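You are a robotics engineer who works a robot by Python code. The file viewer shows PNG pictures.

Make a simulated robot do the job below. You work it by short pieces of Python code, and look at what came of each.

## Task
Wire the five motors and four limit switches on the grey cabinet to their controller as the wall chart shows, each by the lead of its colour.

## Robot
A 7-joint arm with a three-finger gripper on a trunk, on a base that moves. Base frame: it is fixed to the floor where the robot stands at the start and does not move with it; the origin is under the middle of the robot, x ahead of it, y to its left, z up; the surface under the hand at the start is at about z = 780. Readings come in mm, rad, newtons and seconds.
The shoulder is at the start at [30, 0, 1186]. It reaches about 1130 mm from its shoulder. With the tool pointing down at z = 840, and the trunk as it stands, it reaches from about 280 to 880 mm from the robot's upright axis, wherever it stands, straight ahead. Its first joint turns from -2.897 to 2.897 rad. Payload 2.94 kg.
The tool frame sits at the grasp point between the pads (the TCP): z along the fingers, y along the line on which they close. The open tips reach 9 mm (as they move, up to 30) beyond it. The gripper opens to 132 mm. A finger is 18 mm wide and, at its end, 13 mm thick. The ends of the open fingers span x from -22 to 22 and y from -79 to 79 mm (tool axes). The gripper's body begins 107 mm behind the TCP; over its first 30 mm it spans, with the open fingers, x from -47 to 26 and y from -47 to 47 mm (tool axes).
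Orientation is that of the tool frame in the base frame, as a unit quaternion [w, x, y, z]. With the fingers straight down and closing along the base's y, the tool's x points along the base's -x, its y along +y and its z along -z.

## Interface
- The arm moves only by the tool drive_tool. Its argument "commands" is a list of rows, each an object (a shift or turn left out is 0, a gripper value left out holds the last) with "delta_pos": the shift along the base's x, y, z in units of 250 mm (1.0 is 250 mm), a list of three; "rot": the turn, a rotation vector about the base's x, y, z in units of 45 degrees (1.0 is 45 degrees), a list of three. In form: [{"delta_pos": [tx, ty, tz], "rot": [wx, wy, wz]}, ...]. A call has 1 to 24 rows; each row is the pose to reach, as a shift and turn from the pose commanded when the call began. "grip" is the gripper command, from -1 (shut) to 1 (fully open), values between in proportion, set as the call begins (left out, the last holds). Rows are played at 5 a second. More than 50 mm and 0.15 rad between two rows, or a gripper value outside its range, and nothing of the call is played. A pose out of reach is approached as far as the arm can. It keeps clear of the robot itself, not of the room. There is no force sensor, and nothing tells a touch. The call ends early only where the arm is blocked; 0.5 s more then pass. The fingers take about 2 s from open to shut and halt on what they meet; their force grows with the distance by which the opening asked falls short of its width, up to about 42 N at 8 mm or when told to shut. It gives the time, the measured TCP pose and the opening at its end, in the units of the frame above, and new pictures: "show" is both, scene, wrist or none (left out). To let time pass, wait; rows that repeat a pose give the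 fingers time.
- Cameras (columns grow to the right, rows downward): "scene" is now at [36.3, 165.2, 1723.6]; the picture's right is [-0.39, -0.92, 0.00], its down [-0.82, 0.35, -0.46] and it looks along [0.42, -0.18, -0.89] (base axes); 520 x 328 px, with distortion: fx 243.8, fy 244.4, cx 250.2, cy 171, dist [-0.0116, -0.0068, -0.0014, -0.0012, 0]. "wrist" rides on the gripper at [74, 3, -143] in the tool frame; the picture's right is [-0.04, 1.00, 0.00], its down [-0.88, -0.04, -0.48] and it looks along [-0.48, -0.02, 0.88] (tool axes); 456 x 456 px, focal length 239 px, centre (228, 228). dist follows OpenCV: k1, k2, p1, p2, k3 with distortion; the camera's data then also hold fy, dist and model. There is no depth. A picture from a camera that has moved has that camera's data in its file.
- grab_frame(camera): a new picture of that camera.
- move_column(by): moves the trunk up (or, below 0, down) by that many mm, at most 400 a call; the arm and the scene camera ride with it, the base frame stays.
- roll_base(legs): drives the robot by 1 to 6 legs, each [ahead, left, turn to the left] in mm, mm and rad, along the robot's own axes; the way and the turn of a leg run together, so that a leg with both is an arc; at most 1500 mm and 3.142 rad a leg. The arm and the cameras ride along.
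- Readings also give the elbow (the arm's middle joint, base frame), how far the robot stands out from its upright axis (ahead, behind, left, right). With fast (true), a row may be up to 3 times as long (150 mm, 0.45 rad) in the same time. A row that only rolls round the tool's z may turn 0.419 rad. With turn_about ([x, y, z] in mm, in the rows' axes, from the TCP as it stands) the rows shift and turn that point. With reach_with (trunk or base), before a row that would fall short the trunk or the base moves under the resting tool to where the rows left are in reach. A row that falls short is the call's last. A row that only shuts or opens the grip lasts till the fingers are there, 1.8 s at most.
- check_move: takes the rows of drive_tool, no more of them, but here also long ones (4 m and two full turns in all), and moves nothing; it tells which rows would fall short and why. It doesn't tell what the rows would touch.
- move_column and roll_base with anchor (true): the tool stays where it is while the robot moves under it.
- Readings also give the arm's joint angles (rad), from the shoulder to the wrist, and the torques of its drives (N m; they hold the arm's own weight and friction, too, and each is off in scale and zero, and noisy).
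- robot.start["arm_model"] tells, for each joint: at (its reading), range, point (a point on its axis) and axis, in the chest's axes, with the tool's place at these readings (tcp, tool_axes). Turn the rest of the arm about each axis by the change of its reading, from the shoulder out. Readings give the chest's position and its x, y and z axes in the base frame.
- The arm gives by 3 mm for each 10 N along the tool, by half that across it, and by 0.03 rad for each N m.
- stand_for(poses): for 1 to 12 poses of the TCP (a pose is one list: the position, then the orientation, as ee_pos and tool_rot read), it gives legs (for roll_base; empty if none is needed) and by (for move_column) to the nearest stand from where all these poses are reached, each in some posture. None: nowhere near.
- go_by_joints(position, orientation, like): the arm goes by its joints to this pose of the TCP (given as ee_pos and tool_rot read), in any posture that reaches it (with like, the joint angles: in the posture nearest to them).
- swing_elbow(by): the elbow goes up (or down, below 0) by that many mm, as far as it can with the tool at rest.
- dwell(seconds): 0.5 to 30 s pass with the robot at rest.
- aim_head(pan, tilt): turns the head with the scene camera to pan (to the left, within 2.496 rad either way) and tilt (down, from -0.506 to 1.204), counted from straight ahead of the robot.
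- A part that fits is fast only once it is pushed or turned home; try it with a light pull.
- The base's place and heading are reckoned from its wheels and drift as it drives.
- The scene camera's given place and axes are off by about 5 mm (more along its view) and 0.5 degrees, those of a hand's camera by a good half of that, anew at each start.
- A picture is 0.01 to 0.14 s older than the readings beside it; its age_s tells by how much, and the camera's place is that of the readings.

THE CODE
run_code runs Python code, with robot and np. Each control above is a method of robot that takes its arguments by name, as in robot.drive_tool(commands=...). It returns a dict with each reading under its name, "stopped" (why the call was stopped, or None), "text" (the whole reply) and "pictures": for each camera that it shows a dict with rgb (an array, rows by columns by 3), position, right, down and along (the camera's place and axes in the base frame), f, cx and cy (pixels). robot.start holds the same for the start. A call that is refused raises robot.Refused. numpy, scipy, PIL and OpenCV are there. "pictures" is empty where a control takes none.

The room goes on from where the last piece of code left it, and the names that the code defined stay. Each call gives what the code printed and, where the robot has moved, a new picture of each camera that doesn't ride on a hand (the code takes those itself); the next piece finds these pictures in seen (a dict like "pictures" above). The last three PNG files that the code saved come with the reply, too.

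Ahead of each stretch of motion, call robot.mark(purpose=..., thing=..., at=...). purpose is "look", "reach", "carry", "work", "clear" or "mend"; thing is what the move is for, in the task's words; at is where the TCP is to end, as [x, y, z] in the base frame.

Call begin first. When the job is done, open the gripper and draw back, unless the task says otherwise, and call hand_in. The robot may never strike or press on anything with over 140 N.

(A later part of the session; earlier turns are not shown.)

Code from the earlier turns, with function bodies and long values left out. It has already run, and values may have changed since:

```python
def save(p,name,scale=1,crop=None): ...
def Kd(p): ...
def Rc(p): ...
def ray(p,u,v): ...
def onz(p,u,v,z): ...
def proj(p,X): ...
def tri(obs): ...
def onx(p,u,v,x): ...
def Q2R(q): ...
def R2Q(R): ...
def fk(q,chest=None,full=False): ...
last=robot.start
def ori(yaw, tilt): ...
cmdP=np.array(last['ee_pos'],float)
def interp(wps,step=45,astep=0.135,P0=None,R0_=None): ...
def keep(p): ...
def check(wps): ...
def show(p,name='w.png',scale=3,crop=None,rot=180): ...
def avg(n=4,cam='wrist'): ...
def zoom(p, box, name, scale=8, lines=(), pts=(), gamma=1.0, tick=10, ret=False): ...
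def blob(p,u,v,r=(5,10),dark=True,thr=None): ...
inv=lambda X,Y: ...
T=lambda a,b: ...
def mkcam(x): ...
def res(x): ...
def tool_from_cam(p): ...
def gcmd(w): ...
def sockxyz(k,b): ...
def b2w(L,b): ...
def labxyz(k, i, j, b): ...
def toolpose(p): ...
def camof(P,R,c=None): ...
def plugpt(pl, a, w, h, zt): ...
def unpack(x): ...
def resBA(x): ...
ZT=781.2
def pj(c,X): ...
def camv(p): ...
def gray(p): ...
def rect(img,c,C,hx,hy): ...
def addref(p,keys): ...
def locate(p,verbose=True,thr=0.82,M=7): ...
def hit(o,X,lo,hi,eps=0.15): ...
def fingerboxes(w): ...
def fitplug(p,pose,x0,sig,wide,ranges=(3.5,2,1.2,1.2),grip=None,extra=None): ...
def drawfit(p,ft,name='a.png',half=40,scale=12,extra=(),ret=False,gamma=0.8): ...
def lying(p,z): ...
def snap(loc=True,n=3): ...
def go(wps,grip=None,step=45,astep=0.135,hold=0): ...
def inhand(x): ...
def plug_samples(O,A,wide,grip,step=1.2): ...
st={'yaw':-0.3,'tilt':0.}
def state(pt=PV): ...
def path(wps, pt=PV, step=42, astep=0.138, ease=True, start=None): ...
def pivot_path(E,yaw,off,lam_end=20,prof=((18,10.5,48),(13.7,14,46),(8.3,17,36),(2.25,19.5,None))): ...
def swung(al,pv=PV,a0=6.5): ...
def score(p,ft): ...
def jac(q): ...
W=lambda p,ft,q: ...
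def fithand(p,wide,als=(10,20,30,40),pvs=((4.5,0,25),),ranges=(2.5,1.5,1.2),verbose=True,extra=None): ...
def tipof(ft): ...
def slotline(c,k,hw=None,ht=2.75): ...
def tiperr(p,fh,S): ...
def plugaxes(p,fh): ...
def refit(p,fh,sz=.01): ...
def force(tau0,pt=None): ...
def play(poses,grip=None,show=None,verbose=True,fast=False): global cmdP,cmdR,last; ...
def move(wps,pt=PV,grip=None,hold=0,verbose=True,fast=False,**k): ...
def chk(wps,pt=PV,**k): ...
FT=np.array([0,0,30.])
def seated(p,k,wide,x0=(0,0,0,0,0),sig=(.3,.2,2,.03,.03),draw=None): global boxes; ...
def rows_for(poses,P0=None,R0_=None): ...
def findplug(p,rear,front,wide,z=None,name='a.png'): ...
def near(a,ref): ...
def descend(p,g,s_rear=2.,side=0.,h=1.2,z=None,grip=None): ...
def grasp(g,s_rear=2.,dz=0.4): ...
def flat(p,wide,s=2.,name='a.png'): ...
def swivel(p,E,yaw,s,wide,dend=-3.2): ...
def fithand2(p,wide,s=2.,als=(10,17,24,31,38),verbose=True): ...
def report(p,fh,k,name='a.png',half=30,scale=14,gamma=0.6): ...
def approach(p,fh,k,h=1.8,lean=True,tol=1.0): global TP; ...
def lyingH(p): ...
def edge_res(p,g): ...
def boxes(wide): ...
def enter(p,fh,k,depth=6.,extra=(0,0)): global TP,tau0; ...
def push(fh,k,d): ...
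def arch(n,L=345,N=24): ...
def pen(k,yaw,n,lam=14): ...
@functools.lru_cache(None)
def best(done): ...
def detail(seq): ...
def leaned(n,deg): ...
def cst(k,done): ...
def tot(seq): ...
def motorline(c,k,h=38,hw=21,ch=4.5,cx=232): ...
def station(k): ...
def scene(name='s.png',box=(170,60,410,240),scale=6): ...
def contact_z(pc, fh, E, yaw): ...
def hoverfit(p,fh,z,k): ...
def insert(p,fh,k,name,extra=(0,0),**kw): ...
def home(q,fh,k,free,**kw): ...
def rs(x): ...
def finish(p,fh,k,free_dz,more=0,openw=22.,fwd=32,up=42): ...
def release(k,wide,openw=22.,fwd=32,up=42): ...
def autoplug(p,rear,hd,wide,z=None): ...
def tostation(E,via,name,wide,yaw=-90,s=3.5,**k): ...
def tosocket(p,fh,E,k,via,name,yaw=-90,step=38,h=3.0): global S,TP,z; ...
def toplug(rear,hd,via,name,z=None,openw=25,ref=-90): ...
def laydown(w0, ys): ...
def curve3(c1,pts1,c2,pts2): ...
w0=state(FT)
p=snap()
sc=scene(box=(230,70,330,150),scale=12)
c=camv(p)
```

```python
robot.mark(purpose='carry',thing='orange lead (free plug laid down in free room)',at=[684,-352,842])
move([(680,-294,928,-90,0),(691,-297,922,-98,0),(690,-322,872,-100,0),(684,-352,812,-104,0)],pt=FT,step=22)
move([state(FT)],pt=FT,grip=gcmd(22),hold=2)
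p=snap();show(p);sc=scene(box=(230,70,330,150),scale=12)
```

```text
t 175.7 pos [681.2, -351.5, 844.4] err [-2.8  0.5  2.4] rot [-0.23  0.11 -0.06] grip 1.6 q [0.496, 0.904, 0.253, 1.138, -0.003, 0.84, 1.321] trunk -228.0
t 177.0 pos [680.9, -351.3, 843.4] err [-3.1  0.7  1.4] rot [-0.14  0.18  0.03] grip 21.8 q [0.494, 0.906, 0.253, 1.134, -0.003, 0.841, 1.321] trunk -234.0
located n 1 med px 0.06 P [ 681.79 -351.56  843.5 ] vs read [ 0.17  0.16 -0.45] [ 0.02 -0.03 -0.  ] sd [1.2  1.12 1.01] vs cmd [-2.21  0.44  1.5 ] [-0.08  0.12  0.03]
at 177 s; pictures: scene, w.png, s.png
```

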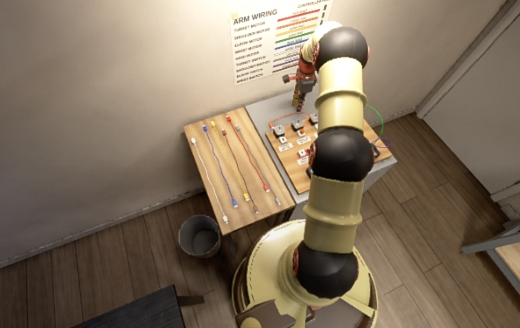

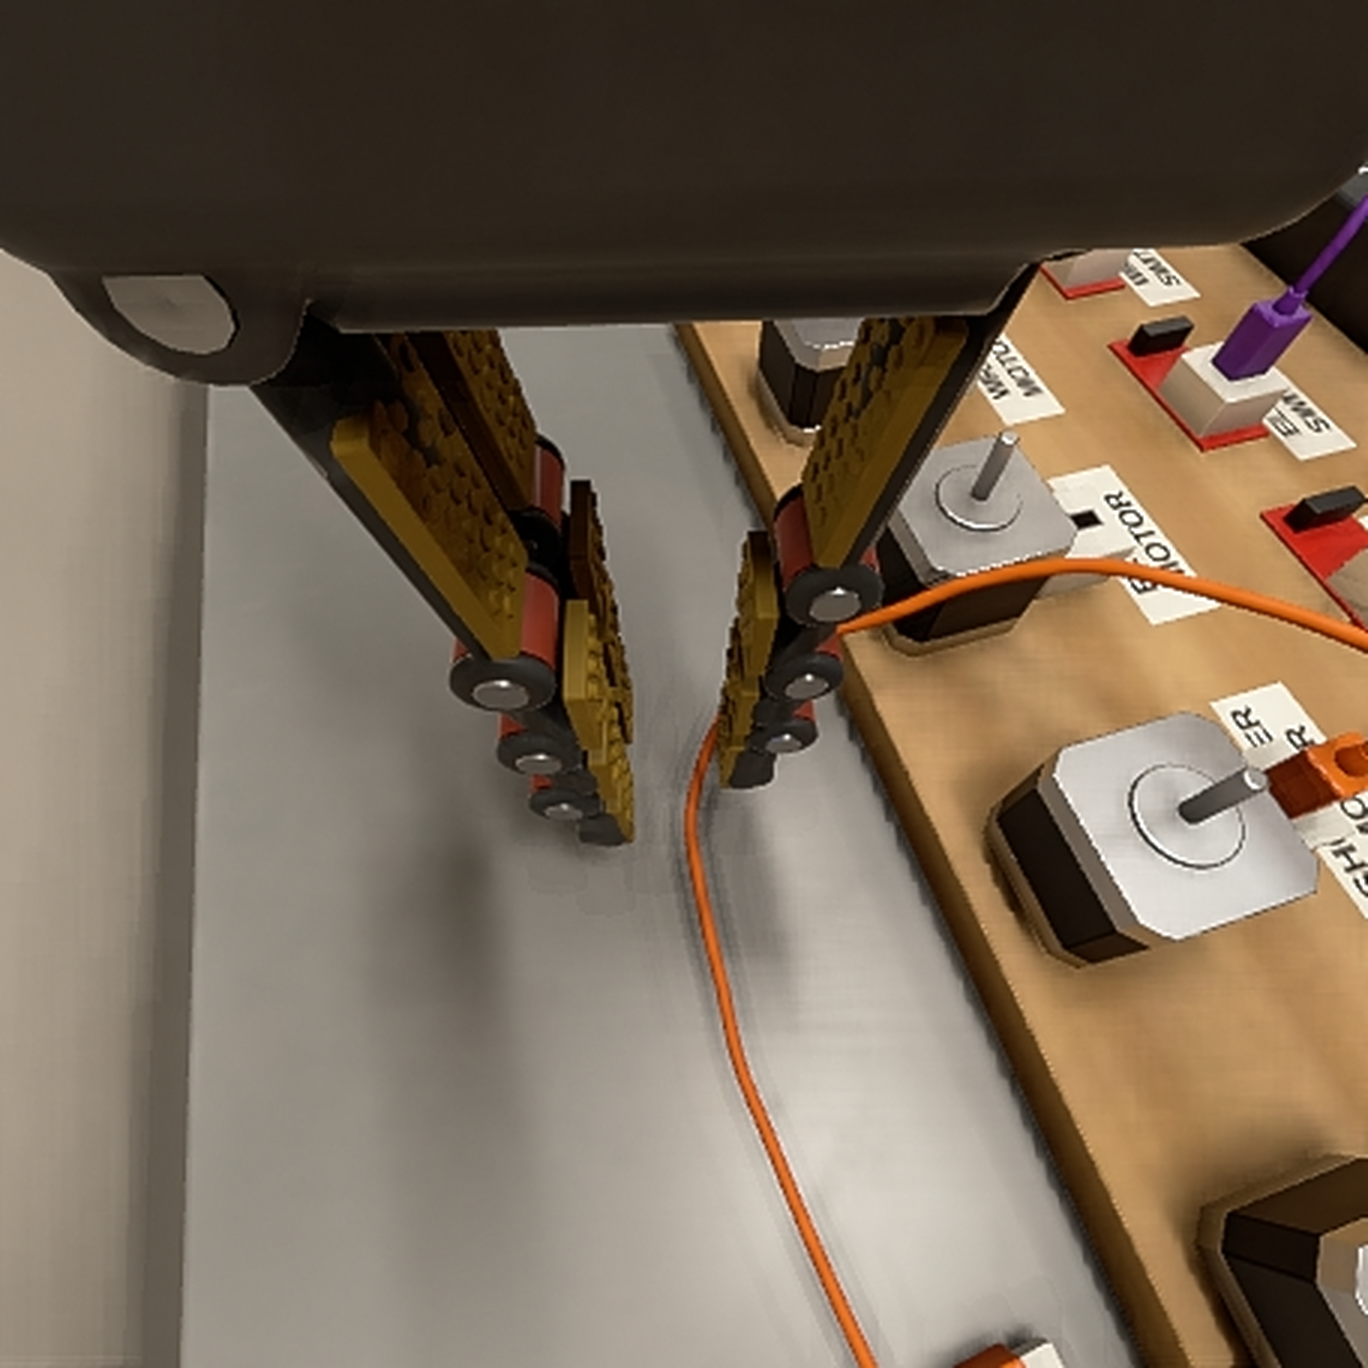

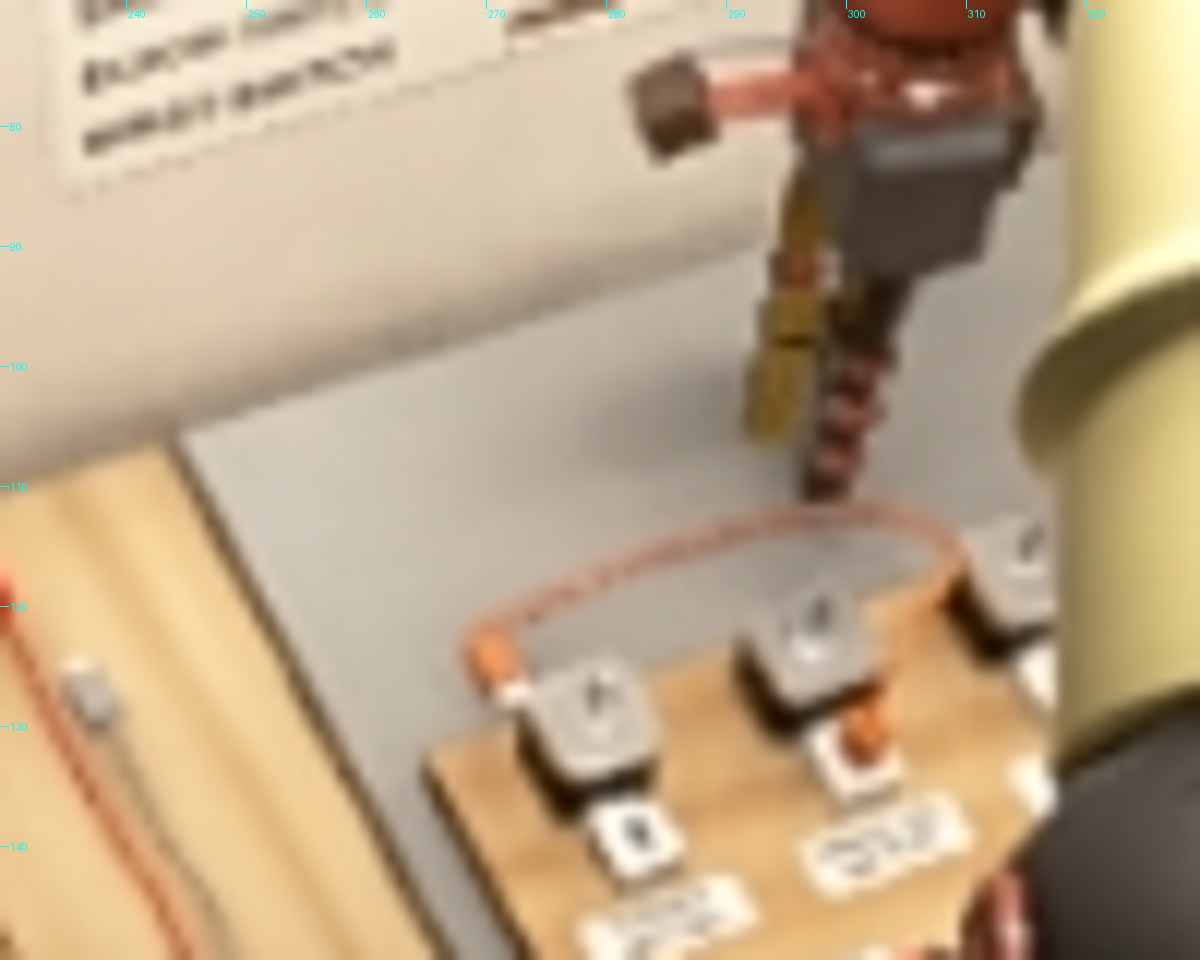

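```python
r=onz(sc,269.3,122.3,787);f=onz(sc,272.2,127.3,787);hd=np.degrees(np.arctan2(*(f-r)[1::-1]));print(r,f,hd, onz(camv(p),*inv(1040,1355),787))
p=toplug(r,hd,[(683,-320,828,-88,0),(680,-250,832,-25,0)],'second plug of the orange lead',ref=0)
```

```text
[ 676.   -207.55  787.  ] [ 644.3  -207.67  787.  ] -179.77403622483493 [ 642.98 -211.62  787.  ]
15 rows: every row is in reach
t 180.6 pos [679.8, -206.2, 846.0] err [-1.2   1.34  2.8 ] rot [ 0.11 -0.11  0.12] grip 24.6 q [0.311, 0.745, 0.351, 1.323, 0.005, 0.717, -0.318] trunk -234.0
no board patches; P [ 679.29 -206.58  845.92] vs cmd [-1.71  0.96  2.72]
at 181 s; pictures: scene, w.png
```

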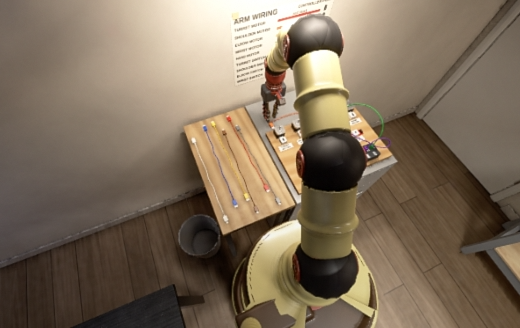

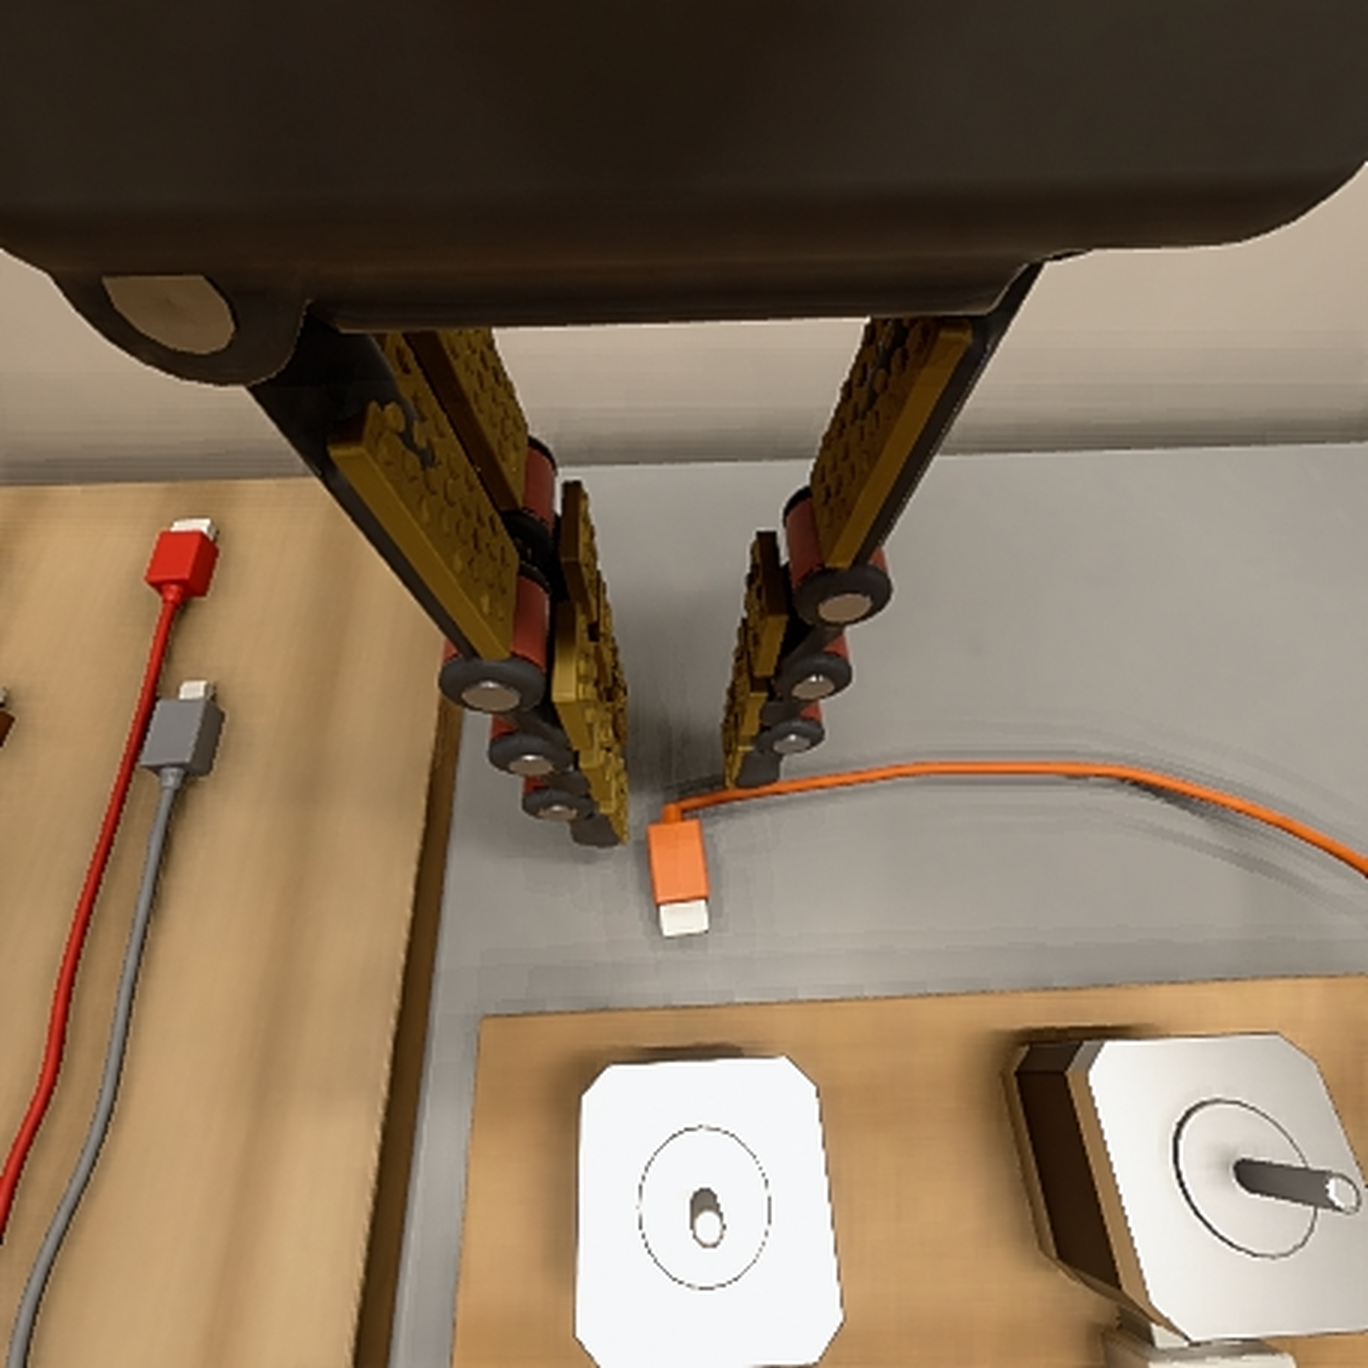

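```python
g=findplug(p,(675,823),(682,900),True)
def descend2(p,g,s_rear=3.5,side=0.,h=1.2,z=None,ahead=9.,grip=None):
    z=ZT if z is None else z
    hd=g['x'][2];a=np.array([np.cos(hd),np.sin(hd),0]);yaw=near(np.degrees(hd)-180,st['yaw'])
    ty=ori(yaw,0).apply([0,1,0])
    tgt=np.r_[g['x'][:2],z+h]-a*s_rear+ty*side
    off=p['Pv']+p['Rv'].apply(FT)-(p['cmdP']+p['cmdR'].apply(FT))
    t=tgt-off
    move([list(t+a*ahead+[0,0,15])+[yaw,0],list(t+a*ahead+[0,0,3])+[yaw,0],list(t+a*ahead*.8)+[yaw,0],list(t)+[yaw,0]],pt=FT,step=9,grip=grip)
    q=snap();g2=fitplug(q,lying(q,z),list(g['x'][:3])+[0],np.array([4,4,.15,.7]),g['wide'],ranges=(5,3,1.5,1.2))
    print('in tool',g2['O'],'yaw err %.1f'%(near(np.degrees(g2['x'][2])-180,st['yaw'])-st['yaw']),'rms %.2f'%g2['rms'],'tip height %.1f'%((q['Pv']+q['Rv'].apply(FT))[2]-z),last['joint torques'])
    drawfit(q,g2,'b.png',half=45,scale=9);return q,g2
if g['rms']<.45: p,g=descend2(p,g,3.5,0,1.0,ahead=10)
```

```text
plug rear [ 670.21 -205.85] heading -176.3 dz -0.2 rms 0.29
t 182.2 pos [673.2, -206.4, 812.4] err [-2.15  0.25  2.92] rot [0.22 0.24 0.08] grip 24.6 q [0.314, 0.784, 0.37, 1.311, 0.009, 0.675, -0.386] trunk -234.0
no board patches; P [ 673.09 -206.53  812.64] vs cmd [-2.26  0.12  3.15]
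in tool [ 5.19  1.59 26.14] yaw err 6.0 rms 0.27 tip height 1.4 [-1.01, -37.34, -23.91, -8.49, 0.09, 0.23, -0.01]
at 182 s; pictures: scene, a.png, b.png
```

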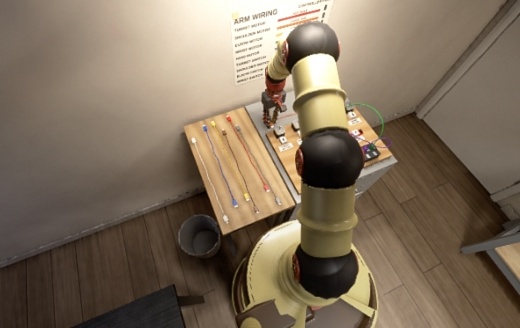

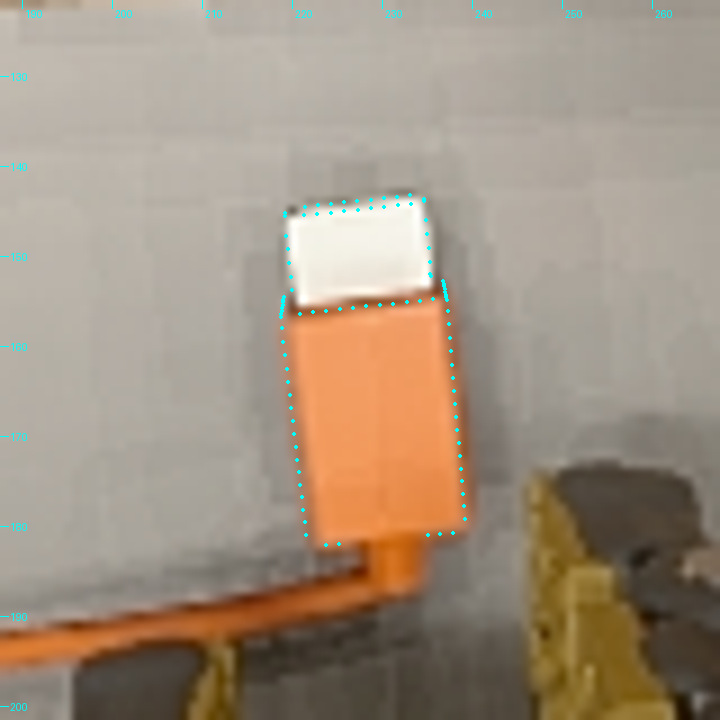

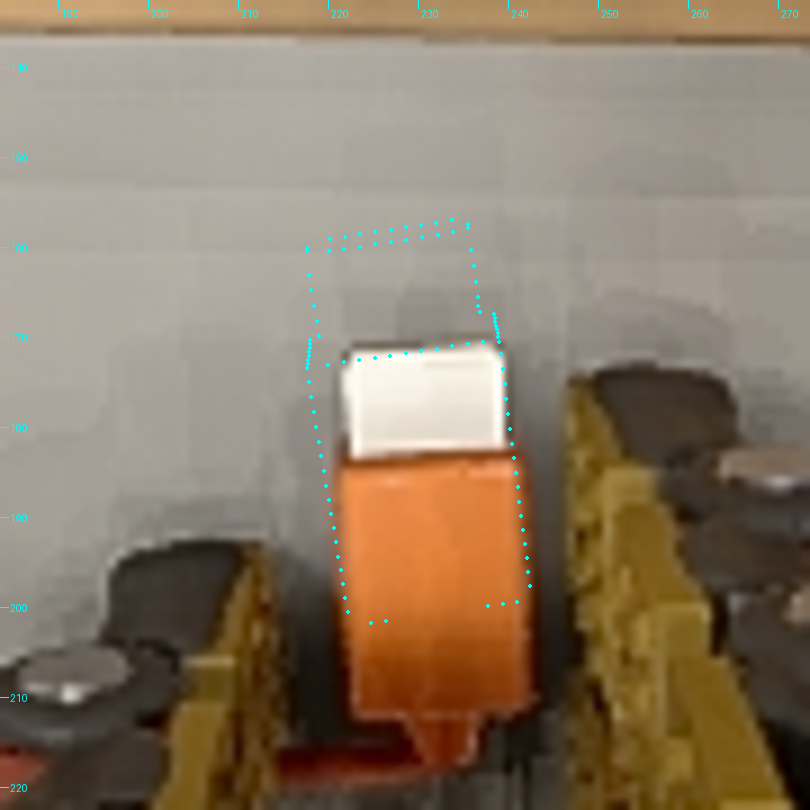

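```python
def refind(q,wide,z=None,xs=(-6,-2,2,6),dyaw=(-10,0,10)):
    z=ZT if z is None else z;best=None
    for x_ in xs:
      for dy_ in dyaw:
        r=q['Pv']+q['Rv'].apply([x_,0,25]);hd=np.radians(st['yaw']+180+dy_)
        g=fitplug(q,lying(q,z),[r[0],r[1],hd,0],np.array([3,3,.15,.7]),wide,ranges=(3.5,2,1.2,1.2))
        g['sc']=g['n']/len(g['pts'])/(g['rms']+.15)
        if best is None or g['sc']>best['sc']: best=g
    g=best;print('in tool',g['O'],'yaw err %.1f'%(near(np.degrees(g['x'][2])-180,st['yaw'])-st['yaw']),'rms %.2f'%g['rms'],'tip height %.1f'%((q['Pv']+q['Rv'].apply(FT))[2]-z))
    drawfit(q,g,'b.png',half=45,scale=9);return g
g=refind(p,True)
BP=np.array([g['O'][0]-7,g['O'][1],30.]);w0=state(BP);print(w0)
y1=-72;a1=-np.array([np.cos(np.radians(y1)),np.sin(np.radians(y1)),0])
sl=3.5-g['O'][0]
robot.mark(purpose='reach',thing='second plug of the orange lead',at=list(cmdP))
move([w0+[0,0,.5,-25,0],np.r_[w0[:3]+[0,0,.5]-a1*1,-55,0],np.r_[w0[:3]-a1*sl+[0,0,.3],y1,0]],pt=BP,step=6,astep=.14,grip=gcmd(20))
p=snap();g=refind(p,True,xs=(-3,1,4,7));show(p)
```

```text
in tool [-4.37  1.38 26.36] yaw err 1.1 rms 0.26 tip height 1.4
[ 686.61 -204.54  779.48    3.7     0.  ]
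t 185.0 pos [682.0, -201.0, 811.6] err [-2.22  0.64  1.82] rot [-0.19  0.13 -0.02] grip 19.6 q [0.298, 0.792, 0.375, 1.286, -0.003, 0.682, 0.96] trunk -234.0
located n 1 med px 0.02 P [ 681.32 -200.7   811.88] vs read [-0.65  0.1   0.35] [-0.02  0.01 -0.03] sd [0.81 1.29 0.84] vs cmd [-2.9   0.94  2.09] [-0.21  0.1  -0.02]
in tool [ 0.47  2.51 25.62] yaw err 24.9 rms 0.36 tip height 0.7
at 185 s; pictures: scene, b.png, w.png
```

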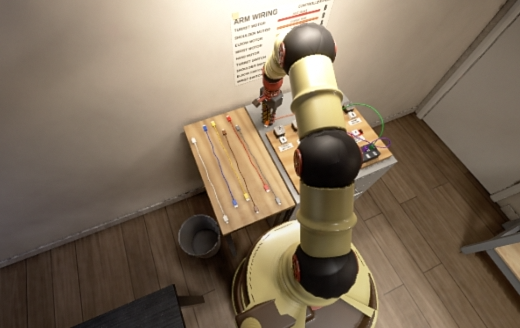

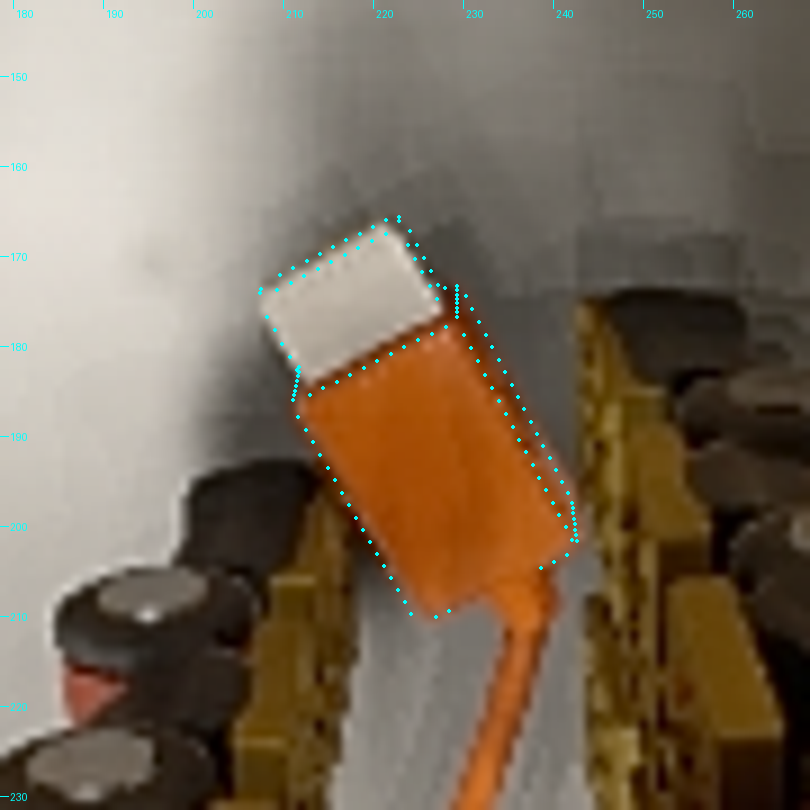

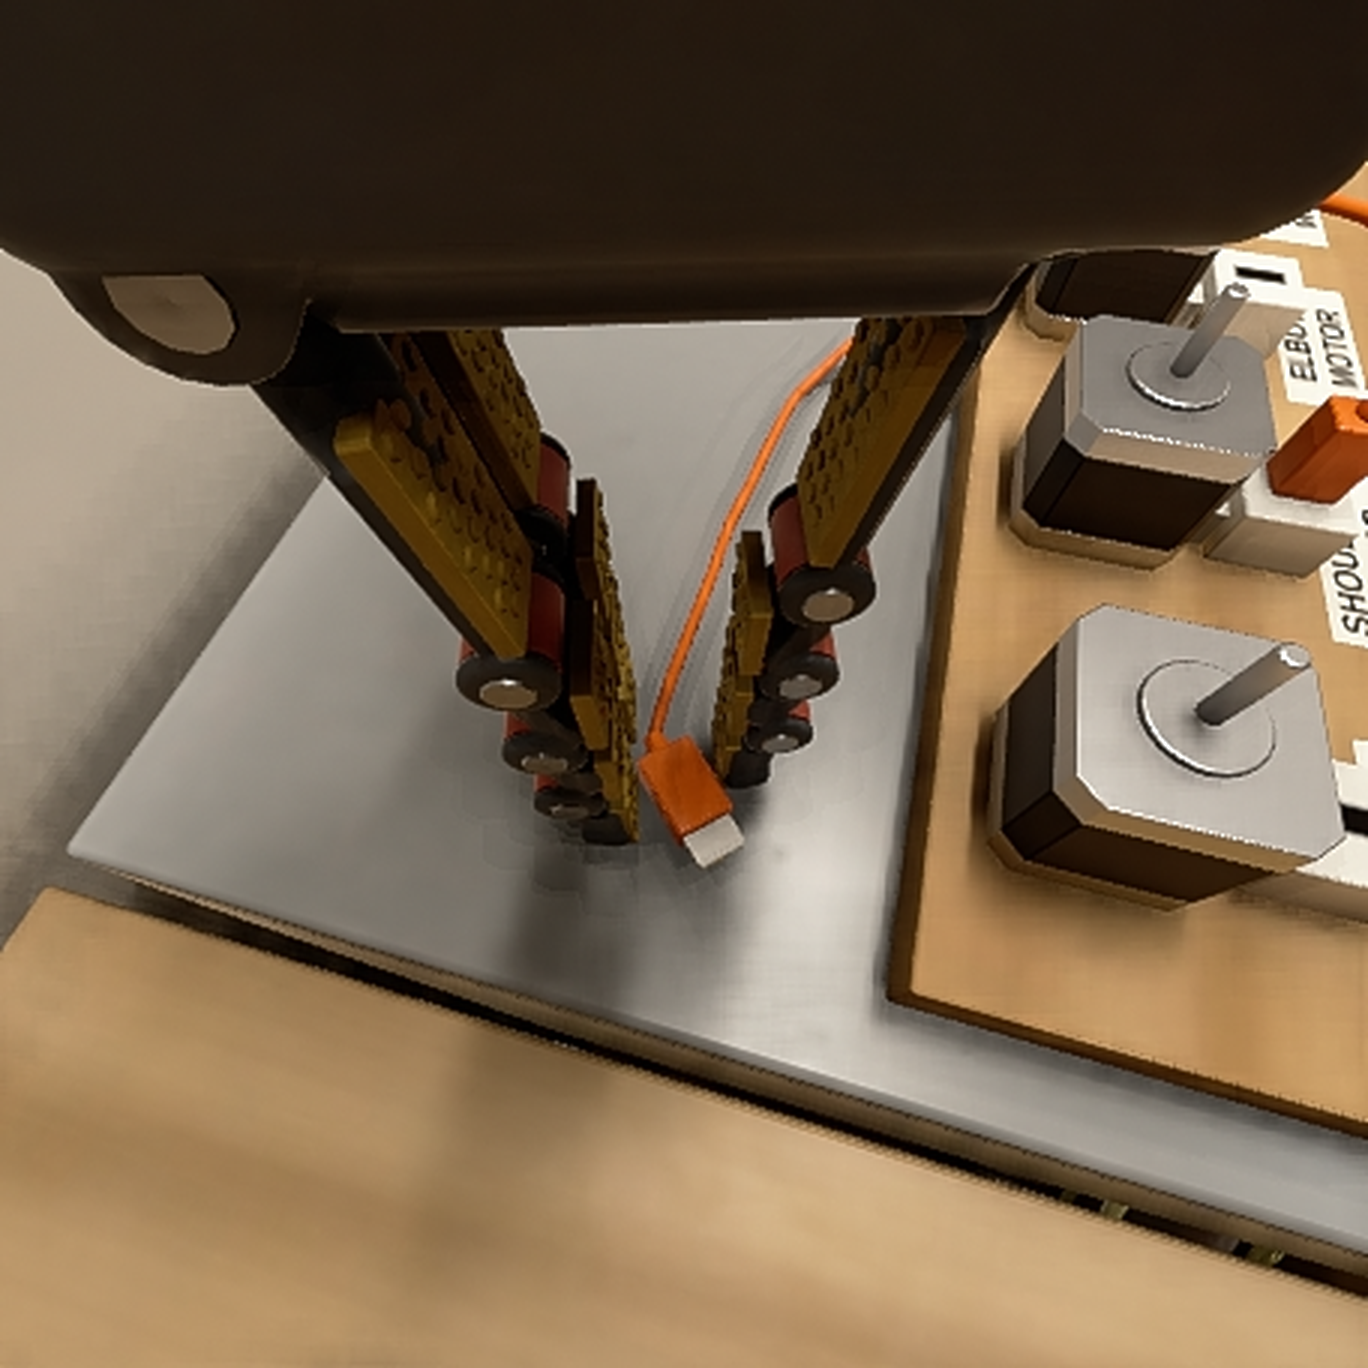

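```python
off=p['Pv']+p['Rv'].apply(FT)-(p['cmdP']+p['cmdR'].apply(FT))
hd=g['x'][2]-np.radians(3);a=np.array([np.cos(hd),np.sin(hd),0]);yaw=near(np.degrees(hd)-180,st['yaw'])
t=np.r_[g['x'][:2],ZT+1.4]-a*3.5-off
move([list(t)+[yaw,0]],pt=FT,step=4,astep=.13)
p=snap();g=refind(p,True,xs=(1,4,7))
if abs(g['O'][0]-3.5)<3 and g['rms']<.45:
    grasp(g,3.5);p=snap();fh=flat(p,True,3.5)
```

```text
t 186.4 pos [686.5, -202.5, 812.3] err [-2.22  0.59  1.79] rot [-0.21  0.1  -0.19] grip 19.6 q [0.3, 0.803, 0.37, 1.269, -0.003, 0.696, 0.581] trunk -234.0
no board patches; P [ 686.44 -202.49  813.12] vs cmd [-2.28  0.6   2.61]
in tool [ 4.64  0.01 26.7 ] yaw err 4.2 rms 0.21 tip height 1.9
t 187.4 pos [686.4, -202.0, 812.5] err [-1.59  0.2   1.59] rot [-0.06  0.15 -0.19] grip 14.9 q [0.298, 0.803, 0.368, 1.267, -0.002, 0.7, 0.579] trunk -234.0
no board patches; P [ 686.93 -201.5   813.14] vs cmd [-1.06  0.7   2.23]
in hand [ 3.37  0.07 24.93] 85.0 rms 0.37
at 187 s; pictures: scene, b.png, a.png
```

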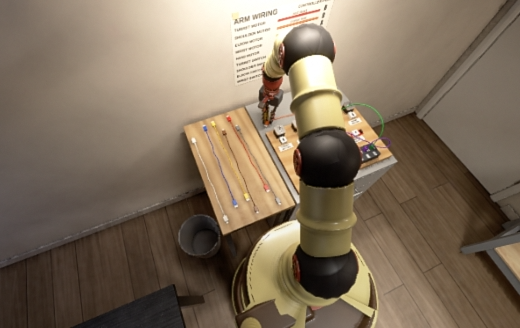

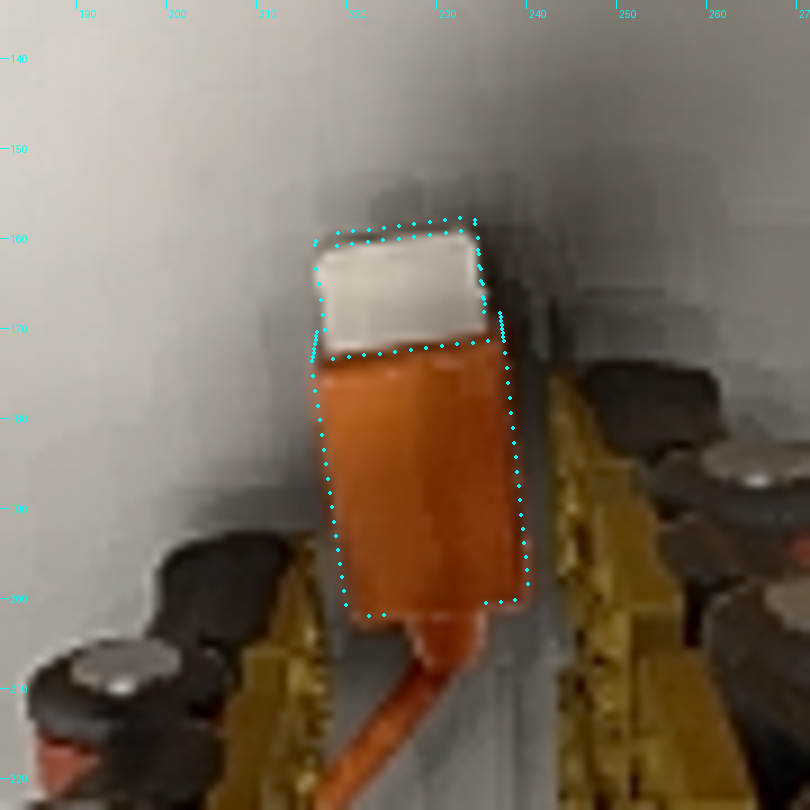

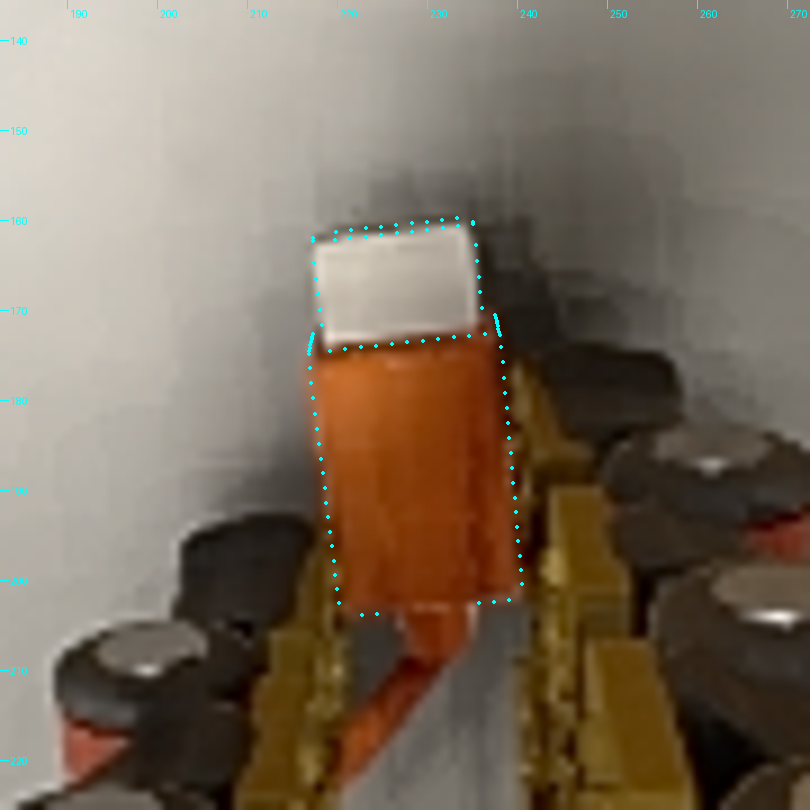

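```python
E=station('m1');w0=state()
p,fh=tostation(E,[w0+[-3,-3,35,0,0],(662,-226,885,-72,14),(618,-250,905,-86,36)],'second plug of the orange lead',True)
```

```text
11 rows: every row is in reach
t 190.8 pos [589.5, -240.3, 872.0] err [-0.62  1.02  0.06] rot [-0.16  0.19 -0.17] grip 14.9 q [0.073, 0.503, 0.73, 1.44, -1.244, 0.902, 2.532] trunk -234.0
located n 5 med px 0.22 P [ 589.35 -239.64  873.15] vs read [-0.26 -0.54  0.94] [ 0.02 -0.1   0.02] sd [0.2  0.44 0.38] vs cmd [-0.77  1.68  1.21] [-0.1   0.05 -0.11]
in hand [ 3.28  0.51 24.69] 90.6 rms 0.41
pivot at [  0.69 -25.36  10.24]
at 191 s; pictures: scene, w.png, a.png
```

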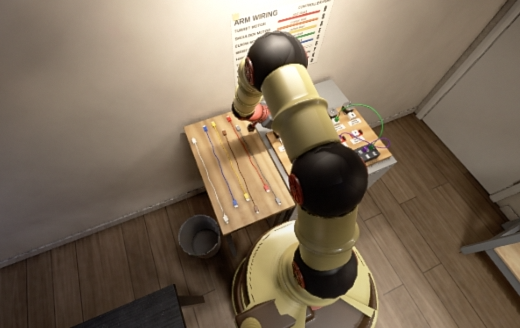

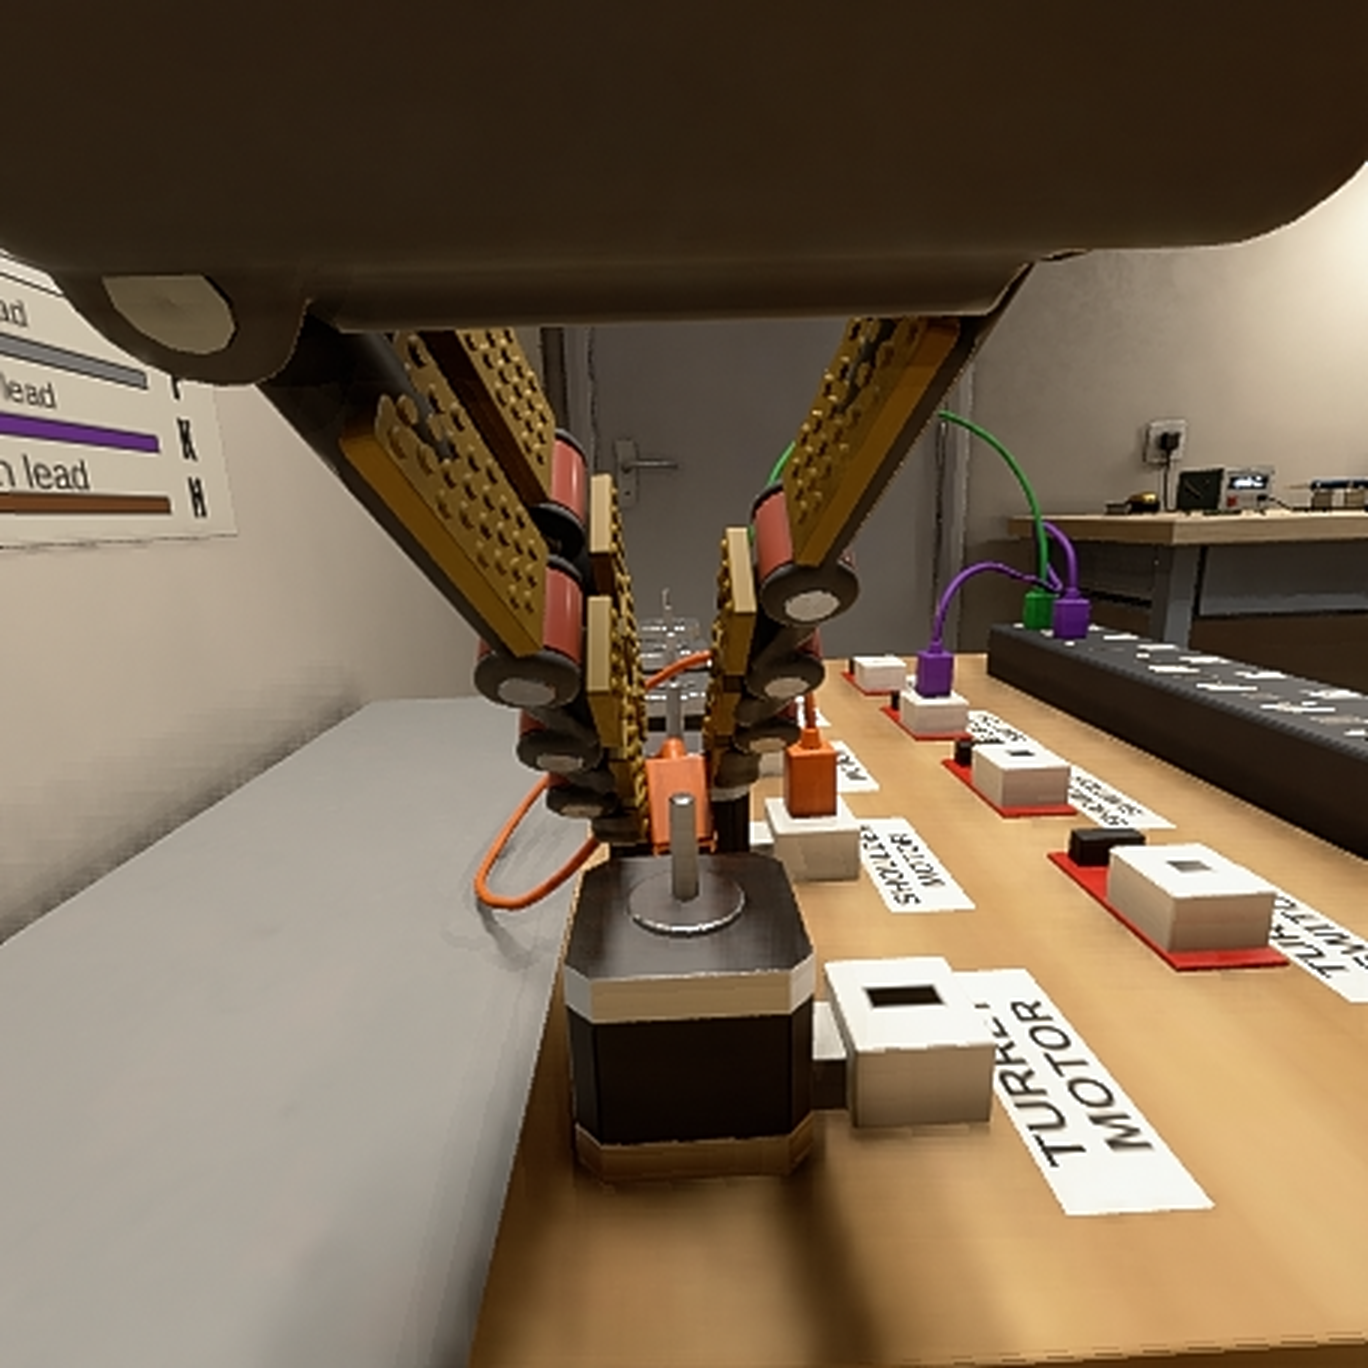

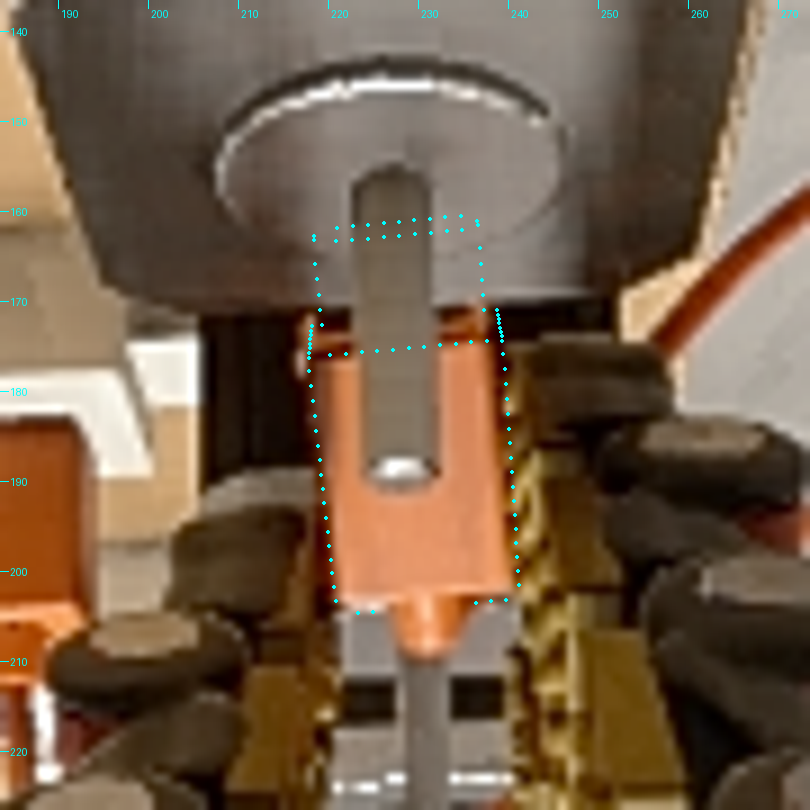

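```python
robot.mark(purpose='work',thing='orange lead plug (swivel upright in the fingers)',at=list(E+[0,5,45]))
p,fh=swivel(p,E,-90,3.4,True,-3.8);show(p);sc=scene(box=(230,70,380,190),scale=8)
```

```text
t 193.5 pos [587.1, -226.6, 887.6] err [-1.52 -2.74  1.54] rot [-0.62  0.52 -0.34] grip 14.9 q [0.23, 0.442, 0.55, 1.564, -0.649, 0.607, 1.887] trunk -234.0
located n 17 med px 0.06 P [ 586.31 -225.75  887.99] vs read [0.   0.25 0.53] [-0.06 -0.01  0.02] sd [0.18 0.28 0.48] vs cmd [-2.3  -1.89  1.93] [-0.67  0.45 -0.35]
in hand [ 1.13  0.27 22.87] alpha 27.8 rms 0.30 [0.85 0.26 0.57 0.15]
tongue top root/tip (back,up) [(np.float64(-0.4), np.float64(3.2)), (np.float64(-1.3), np.float64(-4.4))]
at 194 s; pictures: scene, a.png, w.png, s.png
```

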